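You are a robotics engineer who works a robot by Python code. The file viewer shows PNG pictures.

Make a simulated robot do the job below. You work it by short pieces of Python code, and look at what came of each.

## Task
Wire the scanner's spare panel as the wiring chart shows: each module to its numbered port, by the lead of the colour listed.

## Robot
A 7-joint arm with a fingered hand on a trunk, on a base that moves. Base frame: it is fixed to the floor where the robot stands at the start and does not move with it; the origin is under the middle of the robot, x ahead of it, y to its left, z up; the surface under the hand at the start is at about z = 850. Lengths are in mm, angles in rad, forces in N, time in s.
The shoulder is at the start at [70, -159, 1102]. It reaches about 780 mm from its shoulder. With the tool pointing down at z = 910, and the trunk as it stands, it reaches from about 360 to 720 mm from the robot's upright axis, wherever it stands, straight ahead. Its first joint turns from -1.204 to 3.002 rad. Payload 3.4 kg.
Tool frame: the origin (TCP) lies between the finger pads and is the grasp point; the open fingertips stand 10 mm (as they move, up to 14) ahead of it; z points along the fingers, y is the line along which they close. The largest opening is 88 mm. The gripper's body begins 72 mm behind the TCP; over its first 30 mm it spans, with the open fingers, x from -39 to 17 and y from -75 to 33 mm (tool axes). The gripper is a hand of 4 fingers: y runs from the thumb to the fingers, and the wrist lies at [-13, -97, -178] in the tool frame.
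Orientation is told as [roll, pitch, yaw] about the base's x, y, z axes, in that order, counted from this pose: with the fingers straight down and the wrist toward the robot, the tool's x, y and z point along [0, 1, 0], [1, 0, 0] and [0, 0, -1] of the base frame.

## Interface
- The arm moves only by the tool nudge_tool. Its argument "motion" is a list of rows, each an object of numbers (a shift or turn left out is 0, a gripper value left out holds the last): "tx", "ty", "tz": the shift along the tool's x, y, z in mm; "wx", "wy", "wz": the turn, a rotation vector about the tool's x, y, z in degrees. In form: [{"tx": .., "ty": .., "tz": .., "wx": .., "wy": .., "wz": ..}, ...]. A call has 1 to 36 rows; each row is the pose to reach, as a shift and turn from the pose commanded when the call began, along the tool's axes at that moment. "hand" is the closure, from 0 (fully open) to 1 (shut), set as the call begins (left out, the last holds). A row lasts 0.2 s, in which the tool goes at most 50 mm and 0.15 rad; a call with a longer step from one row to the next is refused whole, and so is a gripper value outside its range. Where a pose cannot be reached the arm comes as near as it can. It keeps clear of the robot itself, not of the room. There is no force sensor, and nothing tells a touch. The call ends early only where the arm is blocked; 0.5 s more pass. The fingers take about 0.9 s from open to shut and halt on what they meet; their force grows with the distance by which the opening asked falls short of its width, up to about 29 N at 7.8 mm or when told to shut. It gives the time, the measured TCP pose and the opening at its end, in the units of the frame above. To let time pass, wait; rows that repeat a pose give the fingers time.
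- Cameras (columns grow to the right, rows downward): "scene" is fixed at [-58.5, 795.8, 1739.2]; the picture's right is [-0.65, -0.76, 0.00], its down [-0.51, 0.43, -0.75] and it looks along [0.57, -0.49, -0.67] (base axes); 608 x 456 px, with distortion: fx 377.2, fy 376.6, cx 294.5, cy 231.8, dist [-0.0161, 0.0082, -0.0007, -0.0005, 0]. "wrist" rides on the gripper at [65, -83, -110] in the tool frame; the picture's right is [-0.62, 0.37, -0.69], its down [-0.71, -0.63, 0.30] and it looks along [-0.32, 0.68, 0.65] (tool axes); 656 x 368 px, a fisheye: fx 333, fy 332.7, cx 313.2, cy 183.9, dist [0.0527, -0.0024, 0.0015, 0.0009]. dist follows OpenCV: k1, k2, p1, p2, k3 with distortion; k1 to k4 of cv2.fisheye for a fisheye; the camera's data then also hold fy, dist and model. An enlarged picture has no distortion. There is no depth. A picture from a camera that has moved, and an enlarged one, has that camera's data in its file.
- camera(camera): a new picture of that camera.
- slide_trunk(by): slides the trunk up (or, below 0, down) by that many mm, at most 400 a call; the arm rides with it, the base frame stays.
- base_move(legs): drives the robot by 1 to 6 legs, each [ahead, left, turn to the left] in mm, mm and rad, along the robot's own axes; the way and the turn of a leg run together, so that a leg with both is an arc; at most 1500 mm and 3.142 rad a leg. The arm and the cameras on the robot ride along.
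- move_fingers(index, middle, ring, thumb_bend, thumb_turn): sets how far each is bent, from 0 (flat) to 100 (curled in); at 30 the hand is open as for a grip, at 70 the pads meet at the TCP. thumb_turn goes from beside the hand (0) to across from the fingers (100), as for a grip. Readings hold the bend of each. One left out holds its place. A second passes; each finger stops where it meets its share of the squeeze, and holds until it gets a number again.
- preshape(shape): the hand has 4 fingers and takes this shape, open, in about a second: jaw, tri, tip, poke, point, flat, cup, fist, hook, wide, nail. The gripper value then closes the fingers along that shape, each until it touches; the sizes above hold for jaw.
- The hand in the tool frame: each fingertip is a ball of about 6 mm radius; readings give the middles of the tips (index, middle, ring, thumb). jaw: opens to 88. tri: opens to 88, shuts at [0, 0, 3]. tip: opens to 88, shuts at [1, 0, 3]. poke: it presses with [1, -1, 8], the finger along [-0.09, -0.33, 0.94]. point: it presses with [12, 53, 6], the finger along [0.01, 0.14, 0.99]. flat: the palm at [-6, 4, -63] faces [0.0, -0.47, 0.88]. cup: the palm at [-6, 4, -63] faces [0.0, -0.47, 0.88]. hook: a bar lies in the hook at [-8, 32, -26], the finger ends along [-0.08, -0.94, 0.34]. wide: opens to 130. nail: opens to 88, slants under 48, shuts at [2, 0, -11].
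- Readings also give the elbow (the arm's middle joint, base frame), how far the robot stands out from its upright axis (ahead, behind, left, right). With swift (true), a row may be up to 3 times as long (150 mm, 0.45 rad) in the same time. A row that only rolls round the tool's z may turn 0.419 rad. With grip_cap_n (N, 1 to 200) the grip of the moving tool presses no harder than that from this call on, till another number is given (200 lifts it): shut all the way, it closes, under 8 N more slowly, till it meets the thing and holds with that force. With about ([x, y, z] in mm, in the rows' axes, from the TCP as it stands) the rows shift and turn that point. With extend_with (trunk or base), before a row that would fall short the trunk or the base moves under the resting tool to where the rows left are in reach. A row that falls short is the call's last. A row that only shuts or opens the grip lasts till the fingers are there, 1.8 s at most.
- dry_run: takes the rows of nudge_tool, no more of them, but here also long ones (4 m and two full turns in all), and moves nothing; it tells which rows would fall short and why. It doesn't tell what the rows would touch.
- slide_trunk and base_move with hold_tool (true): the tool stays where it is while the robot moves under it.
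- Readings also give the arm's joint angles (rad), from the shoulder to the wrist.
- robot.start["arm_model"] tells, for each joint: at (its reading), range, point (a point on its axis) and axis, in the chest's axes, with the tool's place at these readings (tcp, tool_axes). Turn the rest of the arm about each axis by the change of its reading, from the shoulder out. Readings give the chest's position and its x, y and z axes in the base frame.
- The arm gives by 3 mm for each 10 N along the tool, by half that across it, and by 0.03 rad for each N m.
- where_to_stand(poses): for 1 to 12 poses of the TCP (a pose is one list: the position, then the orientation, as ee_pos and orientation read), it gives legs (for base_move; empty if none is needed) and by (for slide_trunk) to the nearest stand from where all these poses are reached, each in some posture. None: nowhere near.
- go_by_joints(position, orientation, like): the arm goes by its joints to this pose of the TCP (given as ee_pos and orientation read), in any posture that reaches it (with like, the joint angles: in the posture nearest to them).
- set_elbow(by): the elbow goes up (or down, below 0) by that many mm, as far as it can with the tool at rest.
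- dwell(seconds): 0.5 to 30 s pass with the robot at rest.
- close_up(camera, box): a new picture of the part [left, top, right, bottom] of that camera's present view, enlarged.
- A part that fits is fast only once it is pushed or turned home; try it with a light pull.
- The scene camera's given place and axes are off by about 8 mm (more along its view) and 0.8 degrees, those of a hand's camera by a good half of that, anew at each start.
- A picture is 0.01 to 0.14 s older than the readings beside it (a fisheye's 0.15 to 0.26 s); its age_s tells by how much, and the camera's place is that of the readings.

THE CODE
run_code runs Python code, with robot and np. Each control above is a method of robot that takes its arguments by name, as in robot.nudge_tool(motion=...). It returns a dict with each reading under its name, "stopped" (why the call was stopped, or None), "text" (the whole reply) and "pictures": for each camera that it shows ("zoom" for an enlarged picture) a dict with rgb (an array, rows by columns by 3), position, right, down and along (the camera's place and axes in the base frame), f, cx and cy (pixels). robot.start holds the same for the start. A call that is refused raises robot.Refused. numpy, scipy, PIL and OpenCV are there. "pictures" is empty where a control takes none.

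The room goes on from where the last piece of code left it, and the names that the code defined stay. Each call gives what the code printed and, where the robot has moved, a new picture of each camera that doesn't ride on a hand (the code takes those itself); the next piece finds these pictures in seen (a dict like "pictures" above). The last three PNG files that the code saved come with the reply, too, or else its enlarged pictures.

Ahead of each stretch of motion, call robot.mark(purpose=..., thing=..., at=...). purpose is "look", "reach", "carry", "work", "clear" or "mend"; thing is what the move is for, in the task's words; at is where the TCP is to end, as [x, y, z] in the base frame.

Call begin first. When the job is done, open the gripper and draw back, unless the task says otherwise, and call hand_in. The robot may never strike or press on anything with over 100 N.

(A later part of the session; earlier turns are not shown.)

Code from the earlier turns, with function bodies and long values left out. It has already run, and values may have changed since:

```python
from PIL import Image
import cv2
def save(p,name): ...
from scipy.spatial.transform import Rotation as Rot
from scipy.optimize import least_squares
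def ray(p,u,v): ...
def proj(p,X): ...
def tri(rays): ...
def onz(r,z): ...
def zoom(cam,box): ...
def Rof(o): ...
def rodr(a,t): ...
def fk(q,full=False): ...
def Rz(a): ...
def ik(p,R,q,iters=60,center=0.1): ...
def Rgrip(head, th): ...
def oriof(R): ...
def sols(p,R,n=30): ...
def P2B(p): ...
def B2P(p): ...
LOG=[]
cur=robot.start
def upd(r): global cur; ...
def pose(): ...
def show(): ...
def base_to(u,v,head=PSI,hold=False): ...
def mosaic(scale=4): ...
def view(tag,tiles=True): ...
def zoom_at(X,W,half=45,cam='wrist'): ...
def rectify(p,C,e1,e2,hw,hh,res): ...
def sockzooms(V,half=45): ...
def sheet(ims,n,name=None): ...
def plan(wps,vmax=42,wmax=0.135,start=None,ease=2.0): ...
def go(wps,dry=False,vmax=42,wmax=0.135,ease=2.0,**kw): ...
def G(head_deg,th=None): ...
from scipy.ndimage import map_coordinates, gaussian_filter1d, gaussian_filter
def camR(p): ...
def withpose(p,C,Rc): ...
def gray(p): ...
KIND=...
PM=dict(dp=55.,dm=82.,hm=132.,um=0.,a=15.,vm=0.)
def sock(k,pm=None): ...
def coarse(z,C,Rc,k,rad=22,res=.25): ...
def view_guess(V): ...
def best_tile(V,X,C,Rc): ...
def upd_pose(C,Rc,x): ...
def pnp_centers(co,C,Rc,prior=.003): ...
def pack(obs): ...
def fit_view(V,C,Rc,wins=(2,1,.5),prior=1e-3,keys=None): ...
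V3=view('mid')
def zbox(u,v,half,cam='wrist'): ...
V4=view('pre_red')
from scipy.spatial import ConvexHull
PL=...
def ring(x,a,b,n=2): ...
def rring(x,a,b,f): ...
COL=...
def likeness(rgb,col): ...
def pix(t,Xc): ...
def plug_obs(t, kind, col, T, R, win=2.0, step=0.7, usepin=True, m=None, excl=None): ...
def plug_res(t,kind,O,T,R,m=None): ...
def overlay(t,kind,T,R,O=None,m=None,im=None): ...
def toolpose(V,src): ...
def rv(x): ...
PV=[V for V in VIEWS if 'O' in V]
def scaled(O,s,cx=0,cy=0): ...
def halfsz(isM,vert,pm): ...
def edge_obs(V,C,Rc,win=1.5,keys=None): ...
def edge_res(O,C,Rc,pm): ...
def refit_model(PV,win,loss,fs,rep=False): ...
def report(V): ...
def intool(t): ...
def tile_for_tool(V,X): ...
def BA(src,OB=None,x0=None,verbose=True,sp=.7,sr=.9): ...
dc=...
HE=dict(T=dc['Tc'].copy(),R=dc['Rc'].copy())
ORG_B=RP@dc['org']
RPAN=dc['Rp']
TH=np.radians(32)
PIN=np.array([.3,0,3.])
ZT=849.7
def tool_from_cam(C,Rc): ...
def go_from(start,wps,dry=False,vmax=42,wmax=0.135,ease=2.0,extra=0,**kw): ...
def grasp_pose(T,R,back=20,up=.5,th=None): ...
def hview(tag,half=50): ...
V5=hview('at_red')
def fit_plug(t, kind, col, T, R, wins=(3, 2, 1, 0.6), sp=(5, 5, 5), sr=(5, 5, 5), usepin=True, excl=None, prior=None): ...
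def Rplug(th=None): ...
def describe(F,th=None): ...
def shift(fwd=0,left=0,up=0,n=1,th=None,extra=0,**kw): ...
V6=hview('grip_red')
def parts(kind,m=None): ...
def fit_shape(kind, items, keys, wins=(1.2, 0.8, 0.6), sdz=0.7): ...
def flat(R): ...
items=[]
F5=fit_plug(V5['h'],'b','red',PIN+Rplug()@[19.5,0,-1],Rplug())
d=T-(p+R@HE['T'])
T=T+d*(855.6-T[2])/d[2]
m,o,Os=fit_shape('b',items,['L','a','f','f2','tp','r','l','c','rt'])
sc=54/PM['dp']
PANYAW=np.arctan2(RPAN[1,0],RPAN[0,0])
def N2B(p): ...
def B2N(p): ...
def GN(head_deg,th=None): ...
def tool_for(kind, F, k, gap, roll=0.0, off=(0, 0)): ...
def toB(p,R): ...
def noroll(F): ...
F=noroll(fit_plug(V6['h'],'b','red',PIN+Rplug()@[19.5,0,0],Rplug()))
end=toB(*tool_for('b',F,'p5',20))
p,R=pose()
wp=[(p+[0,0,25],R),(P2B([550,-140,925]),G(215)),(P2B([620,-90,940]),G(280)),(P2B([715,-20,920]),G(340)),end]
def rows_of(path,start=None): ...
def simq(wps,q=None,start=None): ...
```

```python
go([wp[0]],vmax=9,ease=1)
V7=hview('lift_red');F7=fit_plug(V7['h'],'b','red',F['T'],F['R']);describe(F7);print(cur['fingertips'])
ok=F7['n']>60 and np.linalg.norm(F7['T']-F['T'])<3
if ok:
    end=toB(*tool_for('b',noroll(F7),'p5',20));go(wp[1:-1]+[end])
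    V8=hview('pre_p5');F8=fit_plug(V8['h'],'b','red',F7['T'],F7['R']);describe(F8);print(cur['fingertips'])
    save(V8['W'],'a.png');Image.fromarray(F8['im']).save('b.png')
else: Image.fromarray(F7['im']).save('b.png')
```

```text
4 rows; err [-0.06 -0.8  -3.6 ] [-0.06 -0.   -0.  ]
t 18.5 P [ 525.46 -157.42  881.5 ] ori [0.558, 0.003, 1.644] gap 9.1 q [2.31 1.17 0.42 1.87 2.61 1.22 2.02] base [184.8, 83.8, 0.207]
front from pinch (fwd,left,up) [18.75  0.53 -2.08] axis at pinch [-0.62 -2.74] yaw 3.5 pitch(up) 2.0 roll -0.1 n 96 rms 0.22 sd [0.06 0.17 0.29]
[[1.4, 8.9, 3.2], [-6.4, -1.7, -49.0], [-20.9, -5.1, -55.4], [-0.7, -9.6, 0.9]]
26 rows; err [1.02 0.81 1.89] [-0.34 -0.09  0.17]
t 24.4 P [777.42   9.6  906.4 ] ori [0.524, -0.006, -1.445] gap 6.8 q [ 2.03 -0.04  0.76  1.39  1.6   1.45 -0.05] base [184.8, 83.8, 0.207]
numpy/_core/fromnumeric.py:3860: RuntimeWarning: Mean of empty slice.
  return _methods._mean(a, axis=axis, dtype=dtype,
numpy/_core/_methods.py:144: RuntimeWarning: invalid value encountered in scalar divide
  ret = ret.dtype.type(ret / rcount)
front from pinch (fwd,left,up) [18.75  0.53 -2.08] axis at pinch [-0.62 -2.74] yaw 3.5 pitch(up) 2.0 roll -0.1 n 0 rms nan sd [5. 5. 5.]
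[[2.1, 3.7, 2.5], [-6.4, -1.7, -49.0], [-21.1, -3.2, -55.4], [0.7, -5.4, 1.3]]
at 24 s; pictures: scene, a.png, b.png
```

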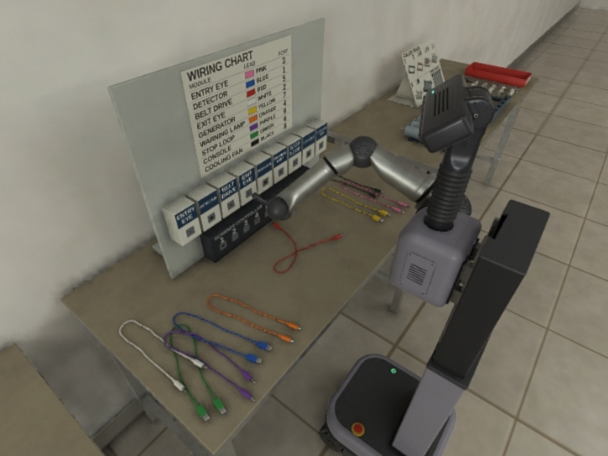

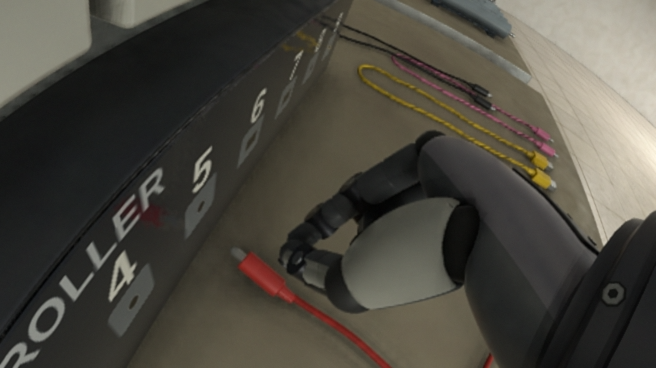

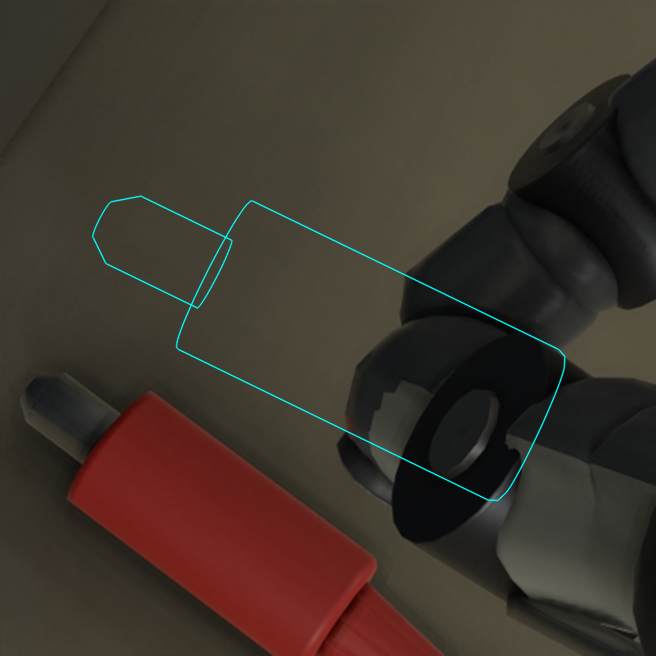

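```python
V9=view('lost',False);V9['h']=zbox(275,265,70);save(V9['h'],'a.png')
save(zbox(300,240,48,'scene'),'b.png')
Image.fromarray(F7['im']).save('c.png')
for l in LOG[-4:]: print(l['t'],l['finger_gap'],l['bend'],l['fingertips'])
```

```text
16.1 25.2 [58.0, 93.0, 95.0, 59.0, 100.0] [[0.1, 18.2, 3.4], [-7.3, -2.7, -40.1], [-21.8, -6.0, -46.7], [1.1, -19.7, 2.7]]
17.0 7.9 [63.0, 93.0, 95.0, 67.0, 100.0] [[0.9, 12.2, 4.9], [-7.3, -2.7, -40.1], [-21.8, -6.0, -46.7], [1.4, -11.4, 2.7]]
18.5 9.1 [67.0, 100.0, 100.0, 66.0, 100.0] [[1.4, 8.9, 3.2], [-6.4, -1.7, -49.0], [-20.9, -5.1, -55.4], [-0.7, -9.6, 0.9]]
24.4 6.8 [71.0, 100.0, 100.0, 67.0, 100.0] [[2.1, 3.7, 2.5], [-6.4, -1.7, -49.0], [-21.1, -3.2, -55.4], [0.7, -5.4, 1.3]]
at 24 s; pictures: a.png, b.png, c.png
```

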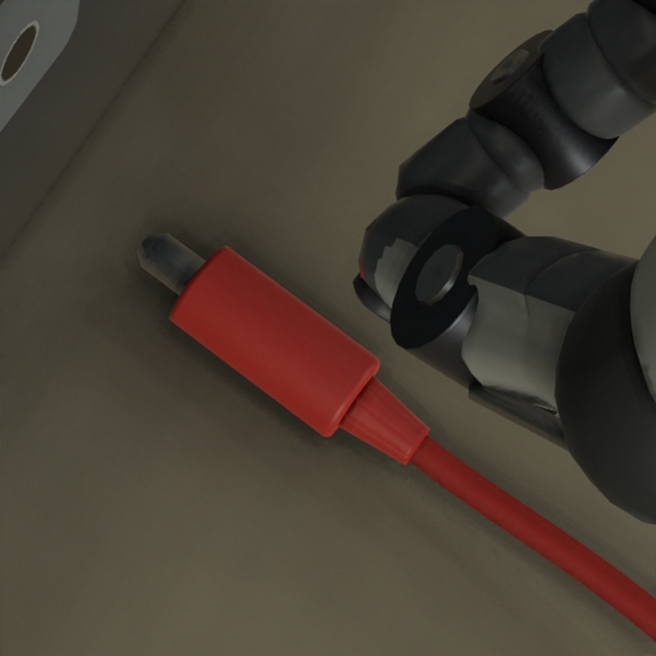

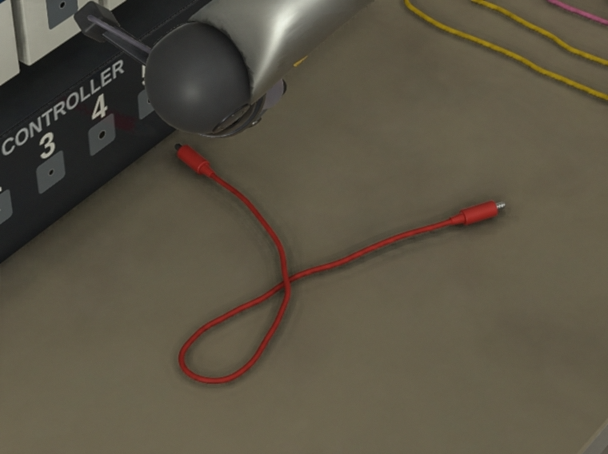

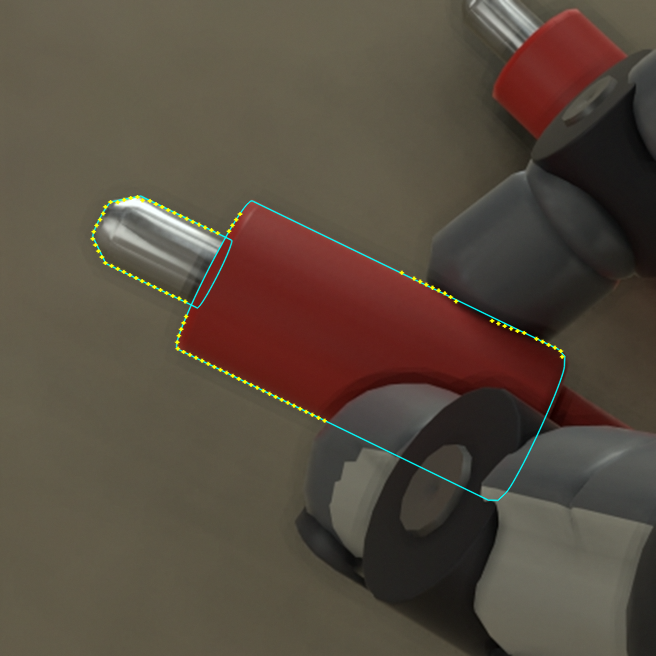

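```python
def cam_nominal(V):
    p,R=toolpose(V,'cam'); return p+R@HE['T'],R@HE['R']
CORR=[np.zeros(3),np.eye(3)]   # last correction of the camera pose, panel frame
def locate(V,keys=None,half=42,coarse_first=True,verbose=True):
    Cb,Rb=cam_nominal(V); C0,R0_=B2N(Cb),RPAN.T@Rb
    C,Rc=C0+CORR[0],CORR[1]@R0_
    if 'z' not in V:
        V['z']={}
        for k in (keys or KIND):
            if np.linalg.norm(sock(k)-C)>520: continue
            z=zoom_at(sock(k),withpose(V['W'],C,Rc),half) if Rc[:,2]@(sock(k)-C)>0 else None
            if z is not None: V['z'][k]=z
    if coarse_first:
        co={}
        for k in V['z']:
            t=best_tile(V,sock(k),C,Rc)
            if t is None: continue
            mx,d,off=coarse(t,C,Rc,k,rad=18)
            if mx>.6 and abs(off).max()<17.5: co[k]=d
        if verbose: print('coarse',list(co))
        if len(co)>=2: C,Rc=pnp_centers(co,C,Rc,.05)
    n,rms=fit_view(V,C,Rc,wins=(3,2,1,.6),prior=.3,keys=list(V['z']))
    V['tool']=tool_from_cam(V['C'],V['Rc'])
    dp_,dR=V['C']-C0,V['Rc']@R0_.T
    if verbose: print('panel fit n',n,'rms %.2f'%rms,'sd',np.sqrt(np.diag(V['cov']))[:3],'corr',dp_,np.degrees(Rot.from_matrix(dR).as_rotvec()),'used',dict(zip(*[a.tolist() for a in np.unique(V['O']['k'],return_counts=True)])))
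    if n>40 and rms<1: CORR[:]=[dp_,dR]
    return V['tool']
locate(V9);report(V9)
ZTN=ZT-ORG_B[2]
def on_table(V,t,kind,col,tipuv,rearuv,h=6.0,tool=None,sz=1.5):
    # first guess from two picked pixels (pin tip, rear of the body); returns pose in the panel frame
    p,R=tool or V['tool'];C,Rc=p+R@HE['T'],R@HE['R'];q=withpose(t,C,Rc)
    A=onz(ray(q,*tipuv),ZTN+h);B=onz(ray(q,*rearuv),ZTN+h);Rp=Rz(np.arctan2(*(A-B)[1::-1]));T=A-Rp[:,0]*PL[kind]['l']
    F=fit_plug(t,kind,col,R.T@(T-p),R.T@Rp,sp=(5,5,sz),sr=(1,1.5,10))
    F['TN']=p+R@F['T'];F['RN']=R@F['R']
    print('plug at',F['TN'],'height',round(F['TN'][2]-ZTN,2),'head %.1f pitch %.1f'%(np.degrees(np.arctan2(F['RN'][1,0],F['RN'][0,0])),np.degrees(np.arcsin(F['RN'][2,0]))),'n',F['n'],'rms %.2f'%F['rms'])
    return F
Fr=on_table(V9,V9['h'],'b','red',(142,243),(355,400));Image.fromarray(Fr['im']).save('a.png');print(V9['tool'][0])
save(V9['z']['p5'],'b.png')
```

```text
coarse ['p4', 'p5', 'p6', 'p7', 'p8', 'p9']
panel fit n 172 rms 0.24 sd [0.04 0.02 0.05] corr [ 0.92 -0.74 -0.85] [ 0.07  0.13 -0.45] used {'p4': 22, 'p5': 22, 'p6': 32, 'p7': 32, 'p8': 32, 'p9': 32}
lost 172 0.24 p4:-,0.0,0.0,0.2 p5:-,-0.6,0.2,-0.2 p6:-0.2,0.2,-0.2,0.2 p7:0.1,-0.1,0.3,-0.4 p8:-0.4,-0.1,-0.2,0.1 p9:-0.0,-0.1,-0.2,0.0
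plug at [-24.5   -7.15 -44.16] height 5.46 head -11.6 pitch 0.3 n 154 rms 0.09
[-50.12   0.02   5.07]
at 24 s; pictures: a.png, b.png
```

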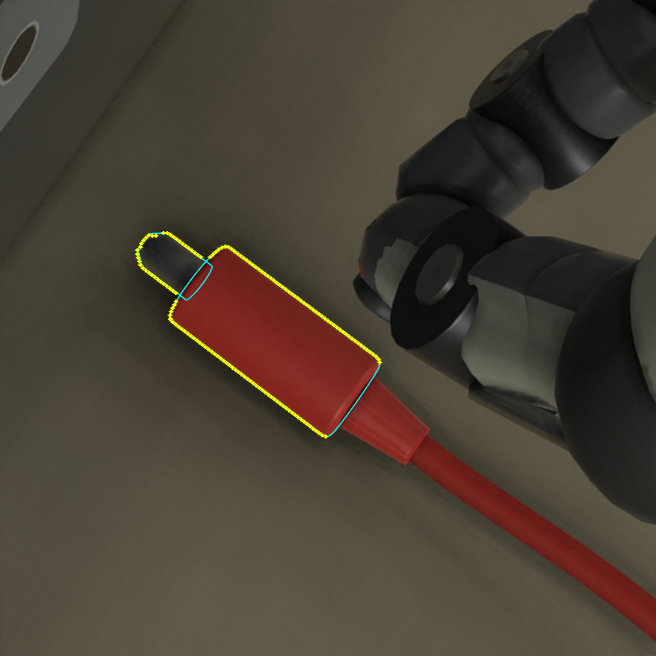

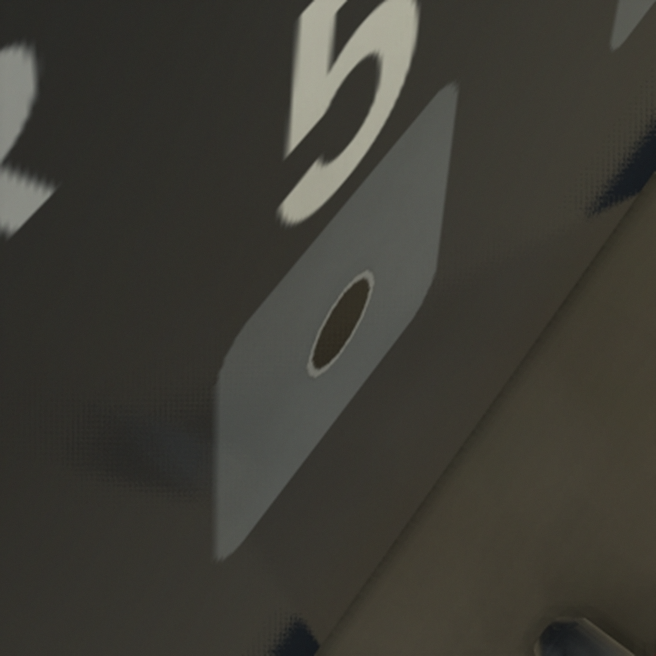

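```python
ZTN=-50.
robot.mark(purpose='mend',thing='red lead',at=[float(a) for a in N2B([-45,-3,-42])])
g=grasp_pose(Fr['TN'],Fr['RN'],back=19.5,up=-.5);print(g[0])
go_from(V9['tool'],[(g[0]+[0,0,18],g[1]),g],vmax=16,hand=0.74,extra=1)
print(cur['fingertips'])
Va=hview('at_red2');locate(Va);p,R=Va['tool'];print('tool',p,'pin',p+R@PIN,'tips',[p+R@np.array(cur['fingertips'][i]) for i in (0,3)])
F=fit_plug(Va['h'],'b','red',R.T@(Fr['TN']-p),R.T@Fr['RN']);describe(F);print(p+R@F['T']);Image.fromarray(F['im']).save('a.png')
```

```text
[-45.41  -2.86 -42.38]
7 rows; err [-1.05  1.25  0.55] [ 0.45 -0.18 -0.13]
t 26.1 P [780.95   7.86 859.5 ] ori [0.558, 0.007, -1.585] gap 23.0 q [ 1.88 -0.11  0.71  1.23  1.62  1.47  0.05] base [184.8, 83.8, 0.207]
[[0.1, 17.7, 3.3], [-7.8, -2.9, -39.8], [-21.0, -5.6, -47.3], [0.8, -17.7, 2.3]]
coarse ['p4', 'p5', 'p6', 'p7', 'p8']
panel fit n 121 rms 0.18 sd [0.03 0.01 0.04] corr [ 2.37 -0.45  1.42] [ 0.07  0.02 -0.4 ] used {'p4': 20, 'p5': 21, 'p6': 32, 'p7': 32, 'p8': 16}
tool [-45.05  -1.52 -37.51] pin [-43.25  -1.88 -39.89] tips [array([-46.85, -19.2 , -40.35]), array([-39.6 ,  15.44, -38.94])]
front from pinch (fwd,left,up) [19.35 -0.95 -3.64] axis at pinch [-1.06 -3.94] yaw 0.3 pitch(up) 0.9 roll -0.3 n 103 rms 0.12 sd [0.06 0.18 0.32]
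[-24.49  -6.72 -43.57]
at 26 s; pictures: scene, a.png
```

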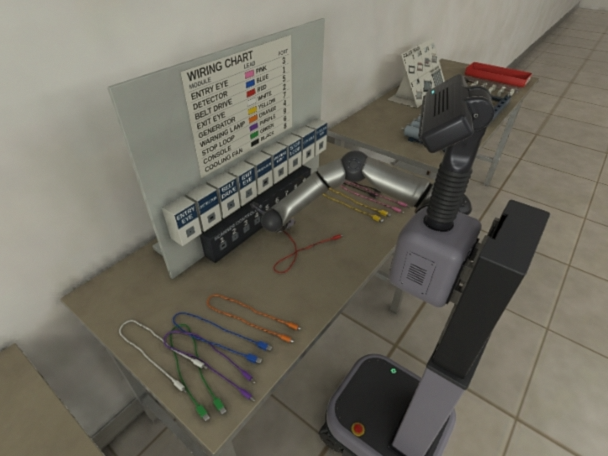

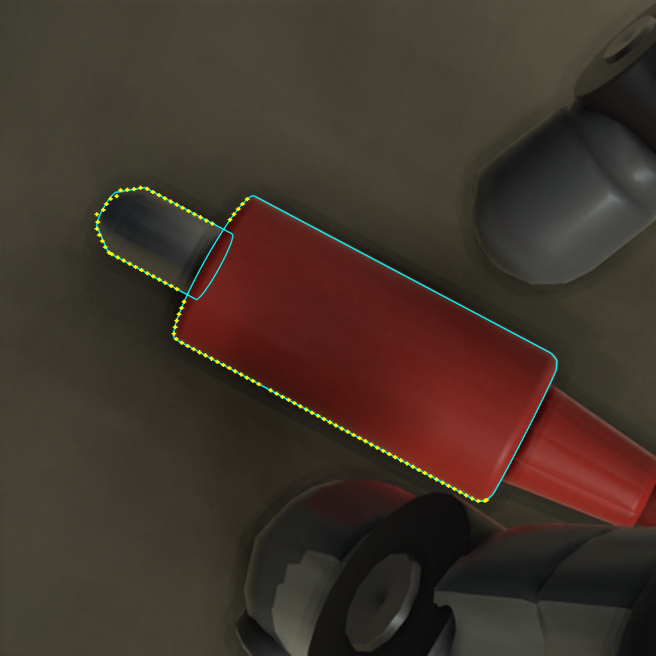

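```python
upd(robot.dwell(seconds=.5));show();print(cur['fingertips'],cur['chest position'])
def check(tag,kind=None,col=None,F=None,keys=None,**kw):
    V=hview(tag);locate(V,keys,coarse_first=False);p,R=V['tool'];print('tool',p,'pin',p+R@PIN,'reading',B2N(pose()[0]),B2N(toolpose(V,'cam')[0]))
    if F is not None:
        V['F']=fit_plug(V['h'],kind,col,F['T'],F['R'],**kw);describe(V['F']);Image.fromarray(V['F']['im']).save('a.png')
    return V
Vb=check('x','b','red',F);print(Va['W']['age_s'],Vb['W']['age_s'])
for l in LOG[-4:]: print(l['t'],l['chest position'],l['trunk travel left (down, up)'])
```

```text
t 26.6 P [780.85   7.88 859.4 ] ori [0.558, 0.007, -1.585] gap 23.6 q [ 1.88 -0.11  0.71  1.23  1.62  1.47  0.05] base [184.8, 83.8, 0.207]
[[0.1, 17.7, 3.3], [-7.8, -2.9, -39.8], [-21.0, -5.6, -47.3], [0.8, -17.7, 2.3]] [185.8, 82.8, 1101.7]
panel fit n 66 rms 0.22 sd [0.07 0.21 0.72] corr [ 2.06 -1.32  1.42] [ 0.3   0.05 -0.43] used {'p4': 3, 'p5': 10, 'p6': 19, 'p7': 19, 'p8': 15}
tool [-45.55  -1.89 -37.85] pin [-43.74  -2.24 -40.24] reading [-45.09  -0.12 -39.92] [-46.9   -1.32 -38.88]
front from pinch (fwd,left,up) [19.75 -0.5  -0.91] axis at pinch [-0.61 -1.16] yaw 0.3 pitch(up) 0.7 roll -0.3 n 94 rms 0.13 sd [0.06 0.18 0.32]
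0.244 0.222
18.5 [186.9, 81.5, 1103.8] [-725.0, 115.0]
24.4 [185.8, 81.2, 1100.8] [-725.0, 115.0]
26.1 [185.3, 81.2, 1100.9] [-725.0, 115.0]
26.6 [185.8, 82.8, 1101.7] [-725.0, 115.0]
at 27 s; pictures: scene, a.png
```

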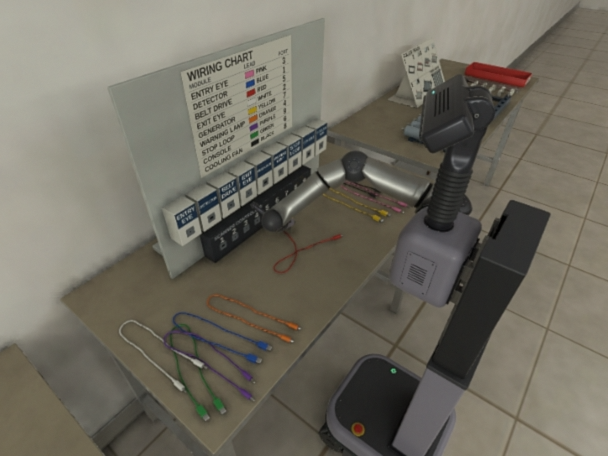

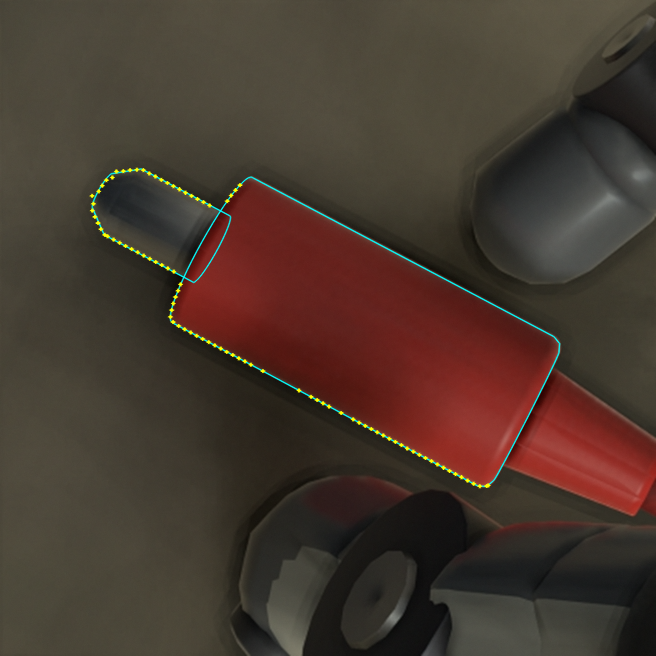

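```python
src_=None
def thumb_excl(t,ft=None):
    ft=np.array(cur['fingertips'][3] if ft is None else ft); ft=np.array([.3,ft[1],2.5]); c=proj(intool(t),ft)[0]; sc=t['f']/(HE['R'][:,2]@(ft-HE['T']))
    def ex(q,pi):
        if pi==1: return False
        d=(q-c)/sc
        return np.hypot(*d)<8.3 or (d[0]>0 and d[1]>-7.3)
    return ex
def plug_obs(t,kind,col,T,R,win=2.,step=.7,usepin=True,m=None,excl=None):
    P_=parts(kind,m); rgb=np.asarray(t['rgb']).astype(np.float32); H,Wd=rgb.shape[:2]; sc=t['f']/T[2]; obs=[]
    uvs=[pix(t,p@R.T+T) for p in P_]; hs=[ConvexHull(u).vertices for u in uvs]
    L=(m or PL[kind])['L']
    rel=np.vstack([ring(-L,4.8,4.8),ring(-L-12,3.4,3.4)]); ur=pix(t,rel@R.T+T); polys=[uvs[0][hs[0]].astype(np.float32),uvs[1][hs[1]].astype(np.float32),ur[ConvexHull(ur).vertices].astype(np.float32)]
    for pi in ((0,1) if usepin else (0,)):
        u=uvs[pi];h=hs[pi];cen=u[h].mean(0);acc=0
        for i,j in zip(h,np.roll(h,-1)):
            e=u[j]-u[i];ln=np.linalg.norm(e)
            if ln<1e-6: continue
            n=np.array([e[1],-e[0]])/ln
            if n@(u[i]-cen)<0:n=-n
            while acc<ln:
                a=acc/ln;acc+=step*sc;q=u[i]+a*e
                if any(cv2.pointPolygonTest(polys[o],(float(q[0]),float(q[1])),True)>-.5*sc for o in range(3) if o!=pi): continue
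                if excl is not None and excl(q,pi): continue
                wp_=max(win*sc*(1 if pi==0 else .6),2.5); ss=np.arange(-wp_-4,wp_+4.01,.25)
                U=q+ss[:,None,None]*n+np.array([-1,0,1])[None,:,None]*e/ln*1.5
                if U.min()<1 or U[...,0].max()>Wd-2 or U[...,1].max()>H-2: continue
                pr=np.stack([map_coordinates(rgb[...,c],[U[...,1],U[...,0]],order=1).mean(1) for c in range(3)],1)
                gv=gaussian_filter1d(pr,3.2,axis=0,order=1)*4; gm=np.linalg.norm(gv,axis=1); idx=np.arange(16,len(ss)-16)
                if pi==0:
                    if col in('white','black'):
                        lum=pr.mean(1); gm=np.maximum(gv.mean(1)*(1 if col=='black' else -1),0); inn=lum[idx-12];out=lum[idx+12]
                        ok=(out>inn*1.2)&(inn<60) if col=='black' else (inn>out*1.2)&(inn>70)
                    else:
                        lk=likeness(pr,col); d=lk[idx-12]-lk[idx+12]; ok=(d>.3)&(lk[idx-12]>.45)&(lk[idx+14]<.45)
                        c=np.array(COL[col],float);tb=np.array([107,100,80.]);c-=(c@tb)/(tb@tb)*tb;c/=np.linalg.norm(c); gm=abs(gv@c)
                    scv=gm[idx]*ok
                else: scv=gm[idx]*(gm[idx]>2.5)
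                pk=(gm[idx]>=gm[idx-1])&(gm[idx]>=gm[idx+1]); scv=scv*pk
                if scv.max()<=0: continue
                if pi==1:
                    cand=idx[scv>max(.25*scv.max(),2.49)]; jj=cand[-1]
                else: jj=idx[np.argmax(scv)]
                dj=.5*(gm[jj-1]-gm[jj+1])/(gm[jj-1]-2*gm[jj]+gm[jj+1]-1e-9)
                obs.append((pi,i,j,a,*n,*(q+(ss[jj]+dj*.25)*n)))
            acc-=ln
    return np.array(obs).reshape(-1,8)
def check(tag,kind=None,col=None,F=None,keys=None,loc=True,**kw):
    V=hview(tag)
    if loc:
        locate(V,keys,verbose=False);p,R=V['tool'];r=edge_res(V['O'],V['C'],V['Rc'],PM)
        print('panel n',len(r),'rms %.2f'%(1.48*np.median(abs(r))),'sd',np.sqrt(np.diag(V['cov']))[:3],'tool',p,'pin',p+R@PIN,'corr',CORR[0],np.degrees(Rot.from_matrix(CORR[1]).as_rotvec()))
    if F is not None:
        V['F']=fit_plug(V['h'],kind,col,F['T'],F['R'],excl=thumb_excl(V['h']),**kw);describe(V['F']);Image.fromarray(V['F']['im']).save('a.png')
        if loc: print('plug front',p+R@V['F']['T'],'tip',p+R@(V['F']['T']+V['F']['R'][:,0]*PL[kind]['l']),'dir',R@V['F']['R'][:,0]*57.3)
    print('gap',cur['finger_gap'],cur['fingertips'][0],cur['fingertips'][3])
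    return V
Vb=check('x','b','red',Vb['F'])
shift(0,-.3,-2.5,extra=2)
Vc=check('x','b','red',Vb['F'])
```

```text
panel n 113 rms 0.10 sd [0.02 0.02 0.03] tool [-45.49  -2.28 -40.6 ] pin [-43.69  -2.65 -42.98] corr [ 1.97 -1.03 -1.73] [-0.01 -0.02 -0.44]
front from pinch (fwd,left,up) [19.71 -0.46 -0.81] axis at pinch [-0.5  -0.92] yaw 0.1 pitch(up) 0.3 roll -0.3 n 119 rms 0.25 sd [0.04 0.12 0.21]
plug front [-24.48  -7.1  -43.79] tip [-15.54  -8.94 -43.74] dir [ 56.13 -11.54   0.32]
gap 23.6 [0.1, 17.7, 3.3] [0.8, -17.7, 2.3]
t 27.8 P [780.38   7.57 859.5 ] ori [0.563, 0.006, -1.585] gap 22.6 q [ 1.88 -0.11  0.71  1.23  1.62  1.47  0.05] base [184.8, 83.8, 0.207]
panel n 121 rms 0.42 sd [0.08 0.03 0.11] tool [-46.18  -2.56 -40.41] pin [-44.36  -2.94 -42.79] corr [ 0.77 -0.49 -1.35] [ 0.01  0.09 -0.42]
front from pinch (fwd,left,up) [20.28  0.15 -1.05] axis at pinch [ 0.06 -1.13] yaw 0.3 pitch(up) 0.2 roll -0.3 n 118 rms 0.29 sd [0.04 0.12 0.21]
plug front [-24.48  -6.95 -43.78] tip [-15.53  -8.78 -43.71] dir [ 56.13 -11.5    0.42]
gap 22.6 [0.1, 17.7, 3.3] [0.8, -17.7, 2.3]
at 28 s; pictures: scene, a.png
```

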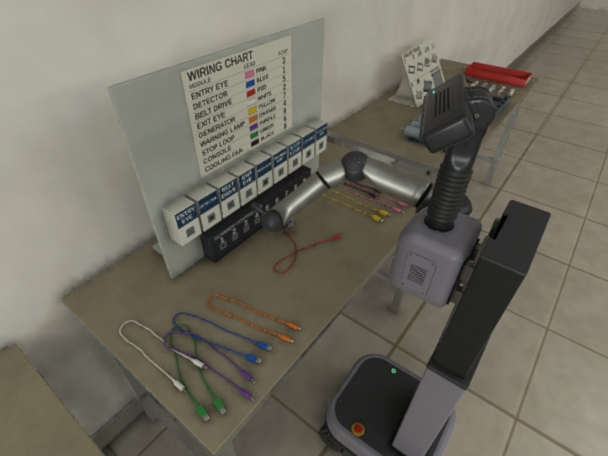

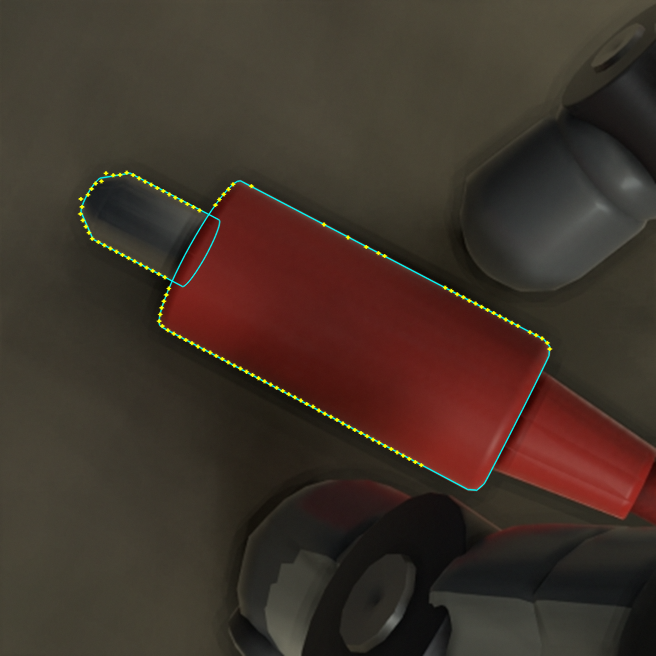

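```python
shift(0,0,2.8,hand=1.0,grip_cap_n=6,extra=5)
Vd=check('x','b','red',Vc['F'],loc=True);ims=[Vd['F']['im']]
shift(0,0,8,extra=3)
Ve=check('x','b','red',Vd['F'],loc=False);ims.append(Ve['F']['im'])
upd(robot.dwell(seconds=4))
Vf=check('x','b','red',Ve['F'],loc=False);ims.append(Vf['F']['im'])
sheet([cv2.resize(i,(437,437)) for i in ims],3,'a.png')
```

```text
t 29.5 P [781.04   7.84 859.3 ] ori [0.558, 0.006, -1.584] gap 6.8 q [ 1.88 -0.11  0.71  1.23  1.62  1.47  0.05] base [184.8, 83.8, 0.207]
panel n 116 rms 0.20 sd [0.02 0.02 0.04] tool [-45.28  -1.91 -40.47] pin [-43.47  -2.27 -42.85] corr [ 1.57 -1.07 -1.67] [ 0.16  0.06 -0.38]
front from pinch (fwd,left,up) [19.78 -0.19 -1.32] axis at pinch [-0.07 -1.61] yaw -0.3 pitch(up) 0.8 roll -0.3 n 112 rms 0.29 sd [0.06 0.14 0.23]
plug front [-24.14  -6.47 -44.17] tip [-15.21  -8.38 -44.04] dir [ 56.03 -11.99   0.84]
gap 6.8 [1.9, 8.8, 3.6] [1.7, -9.4, 3.4]
t 30.4 P [781.22   8.21 866.3 ] ori [0.555, 0.004, -1.584] gap 4.0 q [ 1.9  -0.1   0.72  1.24  1.62  1.48  0.04] base [184.8, 83.7, 0.207]
front from pinch (fwd,left,up) [19.68  0.13 -2.24] axis at pinch [-0.36 -2.32] yaw 1.4 pitch(up) 0.2 roll -0.3 n 109 rms 0.27 sd [0.06 0.14 0.24]
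gap 4.0 [0.6, 9.9, 3.5] [1.7, -9.4, 3.4]
front from pinch (fwd,left,up) [19.94  0.33 -2.01] axis at pinch [-0.49 -2.19] yaw 2.3 pitch(up) 0.5 roll -0.3 n 104 rms 0.38 sd [0.05 0.14 0.24]
gap 4.3 [0.6, 9.9, 3.5] [1.7, -9.4, 3.4]
at 34 s; pictures: scene, a.png
```

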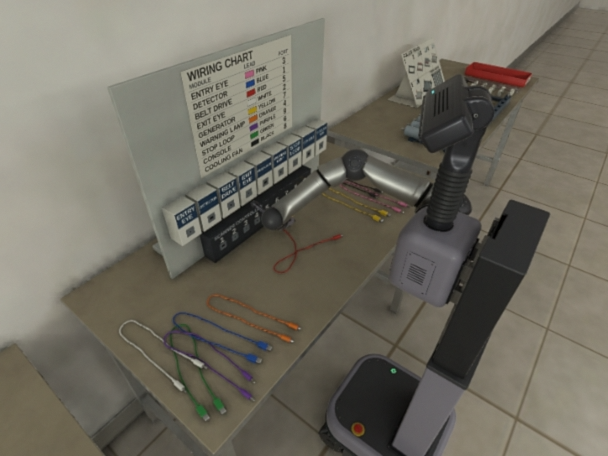

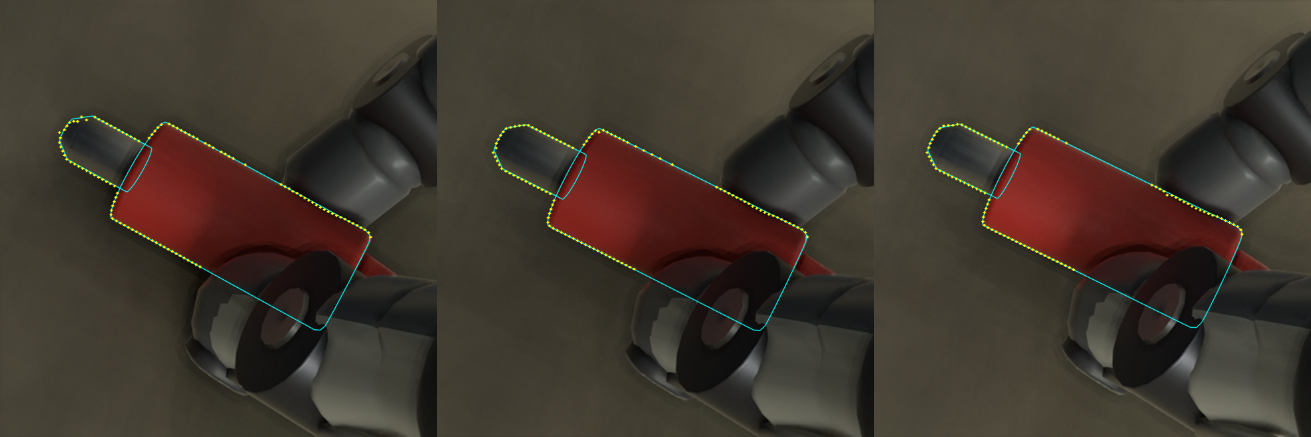

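```python
robot.mark(purpose='carry',thing='red lead',at=[float(a) for a in N2B([-20,0,2])])
locate(Vf,verbose=False)
tg=tool_for('b',noroll(Vf['F']),'p5',4);print(Vf['tool'][0],tg[0])
go_from(Vf['tool'],[(tg[0]+[-8,0,-8],tg[1]),tg],vmax=14,extra=3)
Vg=check('pre5','b','red',Vf['F'])
def tipview(V,k,half=38,name='b.png'):
    q=withpose(V['W'],V['C'],V['Rc']);z=zoom_at(sock(k)+[-8,0,0],q,half);im=np.clip(np.asarray(z['rgb'])*1.5,0,255).astype(np.uint8)
    a,b=proj(withpose(z,V['C'],V['Rc']),np.array([sock(k),sock(k)+[-30,0,0]]));cv2.line(im,tuple((a*16).astype(int)),tuple((b*16).astype(int)),(0,255,0),1,cv2.LINE_AA,4)
    if name: Image.fromarray(im).save(name)
    return im
tipview(Vg,'p5')
```

```text
[-45.43  -2.81 -34.45] [-34.87   0.56   4.59]
9 rows; err [ 0.64 -1.35 -1.35] [-0.08  0.12  0.13]
t 36.3 P [792.53  10.61 904.  ] ori [0.548, -0.001, -1.418] gap 4.3 q [ 2.01 -0.04  0.74  1.35  1.57  1.42 -0.08] base [184.8, 83.8, 0.207]
panel n 171 rms 0.19 sd [0.03 0.02 0.05] tool [-35.11   1.15   4.2 ] pin [-33.29   1.07   1.8 ] corr [ 1.44 -0.06 -0.44] [ 0.05  0.09 -0.31]
front from pinch (fwd,left,up) [20.01  0.12 -1.44] axis at pinch [-0.46 -2.23] yaw 1.7 pitch(up) 2.3 roll -0.3 n 111 rms 0.32 sd [0.04 0.12 0.2 ]
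plug front [-13.3    0.42   0.15] tip [-4.17  0.34  0.42] dir [57.27 -0.53  1.67]
gap 4.3 [0.6, 9.9, 3.5] [1.7, -9.4, 3.4]
at 36 s; pictures: scene, a.png, b.png
```

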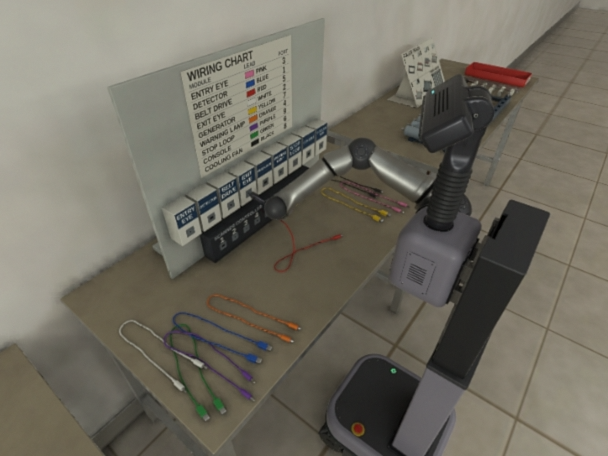

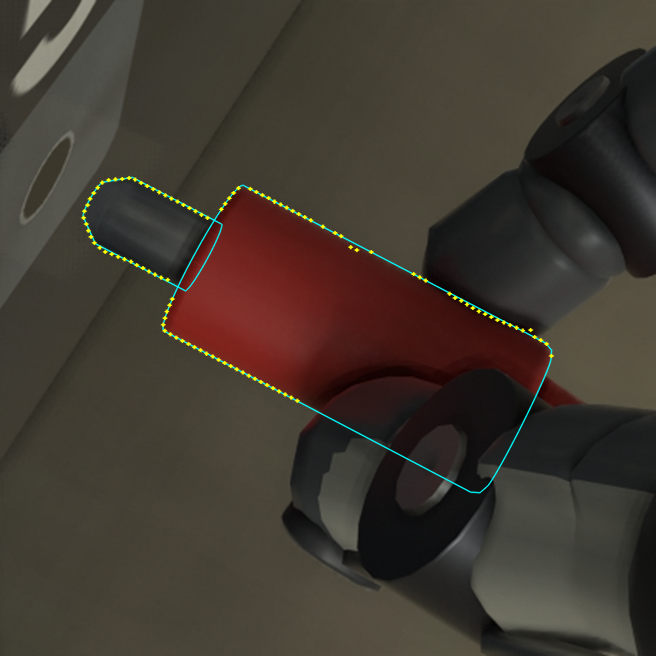

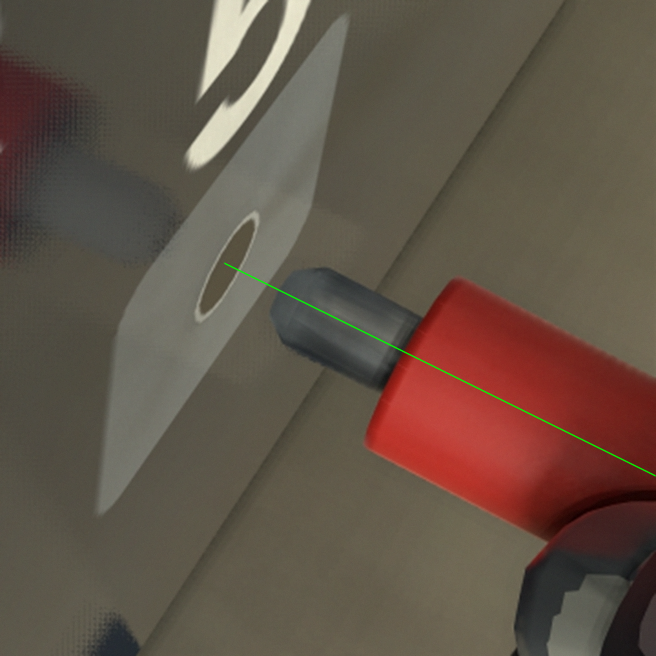

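```python
def rowsN(tool,pts,**kw):
    # pts: displacements in the panel frame from the present pose
    rows=[dict(zip(['tx','ty','tz'],[round(float(a),3) for a in tool[1].T@np.array(d,float)])) for d in pts]
    r=upd(robot.nudge_tool(motion=rows,**kw));show();return r
robot.mark(purpose='work',thing='red lead',at=[float(a) for a in N2B([-21,0,4])])
o=np.array([0,-.3,-.3])
rowsN(Vg['tool'],[o+[a,0,0] for a in (2,5,8,11,14,15.5,15.5,15.5,15.5)],grip_cap_n=10)
Vh=check('in5','b','red',Vg['F'],usepin=False);tipview(Vh,'p5')
```

```text
t 38.8 P [806.52   9.19 904.2 ] ori [0.548, -0.001, -1.418] gap 0.0 q [ 1.98 -0.06  0.74  1.26  1.57  1.42 -0.13] base [184.8, 83.8, 0.207]
panel n 32 rms 0.06 sd [0.05 0.1  0.16] tool [-19.7    0.14   3.67] pin [-17.89   0.05   1.27] corr [ 1.44 -0.06 -0.44] [ 0.05  0.09 -0.31]
front from pinch (fwd,left,up) [20.01  0.12 -1.44] axis at pinch [-0.46 -2.23] yaw 1.7 pitch(up) 2.3 roll -0.3 n 0 rms nan sd [5. 5. 5.]
plug front [ 2.1  -0.61 -0.39] tip [11.22 -0.7  -0.13] dir [57.27 -0.55  1.63]
gap 0.0 [1.0, 4.3, 4.3] [-0.7, -2.4, 2.4]
at 39 s; pictures: scene, a.png, b.png
```

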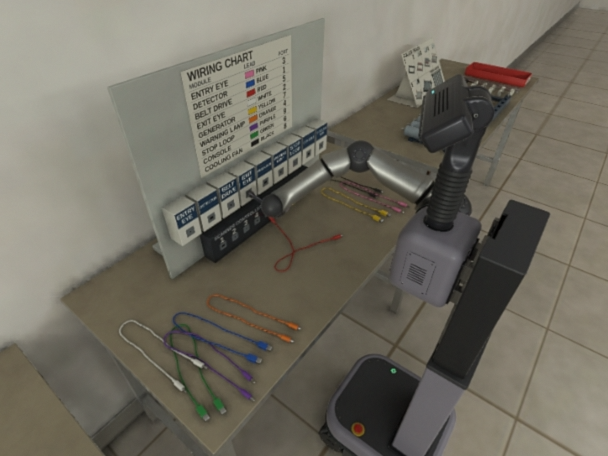

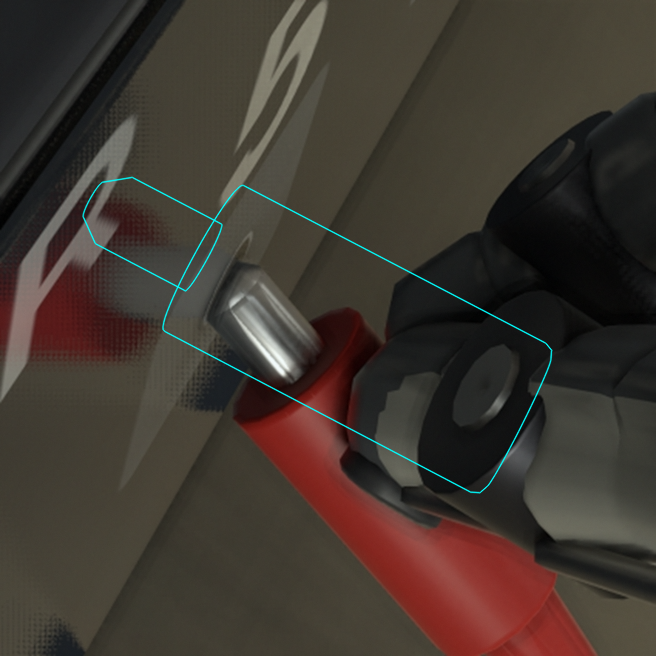

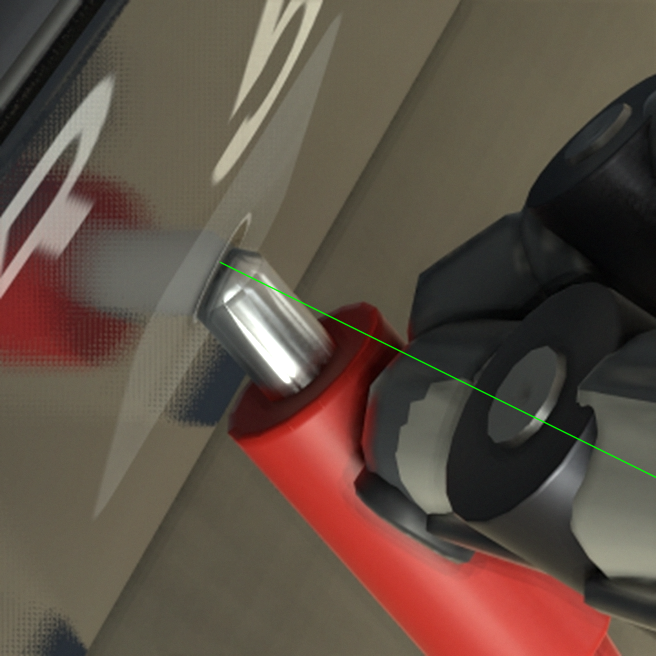

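```python
Vi=hview('lean');Vi['h2']=zbox(290,255,75);save(Vi['h2'],'a.png')
z=zbox(285,235,45,'scene');save(z,'b.png')
p,R=Vh['tool']
best=None
for pit in (25,35,45):
  for yw in (-20,-5,10):
    Rn=Rz(np.radians(yw))@rv([0,-np.radians(pit),0]);Tn=np.array([0,0,0])-Rn[:,0]*9
    try: F=fit_plug(Vi['h'],'b','red',R.T@(Tn-p),R.T@Rn,wins=(4,3,2,1,.6),sr=(5,15,15),excl=thumb_excl(Vi['h']))
    except Exception as e: continue
    if best is None or F['n']/(F['rms']+.3)>best['n']/(best['rms']+.3): best=F
F=best;print(F['n'],F['rms'],'front',p+R@F['T'],'tip',p+R@(F['T']+F['R'][:,0]*9.1),'dir',R@F['R'][:,0]);Image.fromarray(F['im']).save('c.png')
```

```text
87 0.12039809428517553 front [-7.29  0.99 -5.44] tip [ 0.56 -0.15 -0.98] dir [ 0.86 -0.13  0.49]
at 39 s; pictures: a.png, b.png, c.png
```

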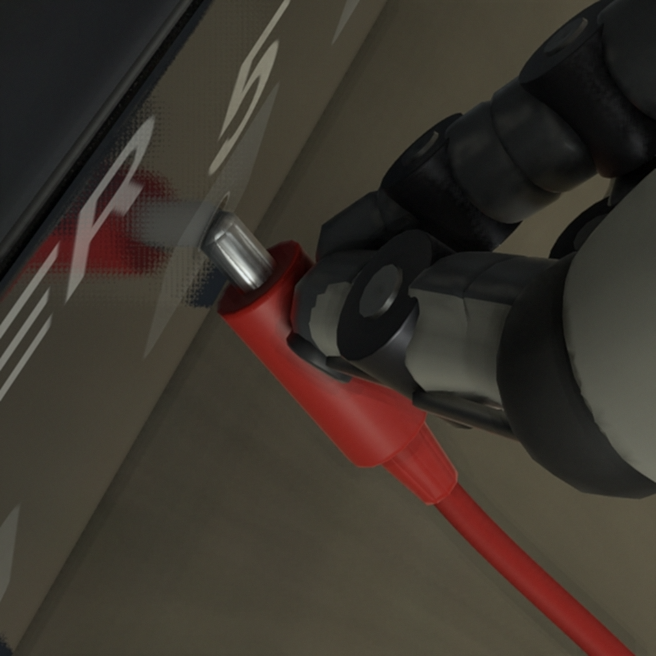

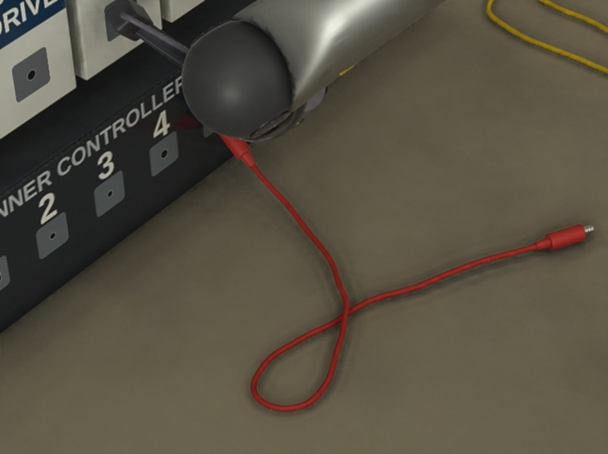

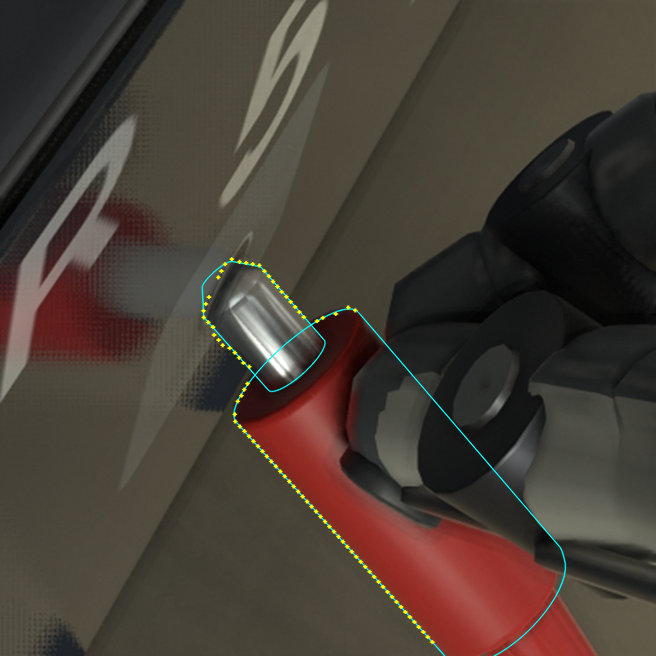

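```python
robot.mark(purpose='mend',thing='red lead',at=[float(a) for a in N2B([-45,0,35])])
rowsN(Vh['tool'],[[-3,0,6],[-12,0,18],[-22,0,28],[-25,0,31]])
r=upd(robot.preshape(shape='nail'));print(cur['finger_gap'],cur['bend'],cur['fingertips'])
ims=[]
for h in (0.75,0.89):
    shift(0,0,0,hand=h,extra=4,grip_cap_n=6);print(cur['finger_gap'],cur['bend'],cur['fingertips'])
    V=view('nail',False);V['h']=zbox(340,235,75);ims.append(np.clip(np.asarray(V['h']['rgb'])*1.6,0,255).astype(np.uint8))
sheet(ims,2,'a.png');save(V['W'],'b.png');save(zbox(280,215,40,'scene'),'c.png')
```

```text
t 40.3 P [781.95  10.31 935.4 ] ori [0.548, -0.001, -1.418] gap 0.0 q [ 2.09 -0.02  0.78  1.42  1.6   1.46 -0.09] base [184.8, 83.8, 0.207]
77.1 [33.0, 94.0, 96.0, 33.0, 98.0] [[0.2, 47.4, 2.5], [-8.5, -2.5, -40.4], [-21.1, -5.1, -48.1], [-0.6, -47.3, 1.3]]
t 43.6 P [781.7   10.06 935.4 ] ori [0.548, -0.001, -1.418] gap 22.8 q [ 2.09 -0.01  0.78  1.42  1.6   1.46 -0.09] base [184.8, 83.8, 0.207]
22.8 [71.0, 93.0, 95.0, 50.0, 100.0] [[1.5, 17.0, -11.0], [-6.7, -3.5, -38.8], [-20.9, -6.5, -46.5], [0.8, -16.6, -11.2]]
t 45.4 P [781.7   10.06 935.4 ] ori [0.548, -0.001, -1.418] gap 11.3 q [ 2.09 -0.01  0.78  1.42  1.6   1.46 -0.09] base [184.8, 83.8, 0.207]
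11.3 [73.0, 93.0, 95.0, 50.0, 100.0] [[3.2, 10.6, -10.6], [-6.7, -3.5, -38.8], [-20.4, -6.3, -46.8], [2.1, -12.2, -12.2]]
at 45 s; pictures: scene, a.png, b.png, c.png
```

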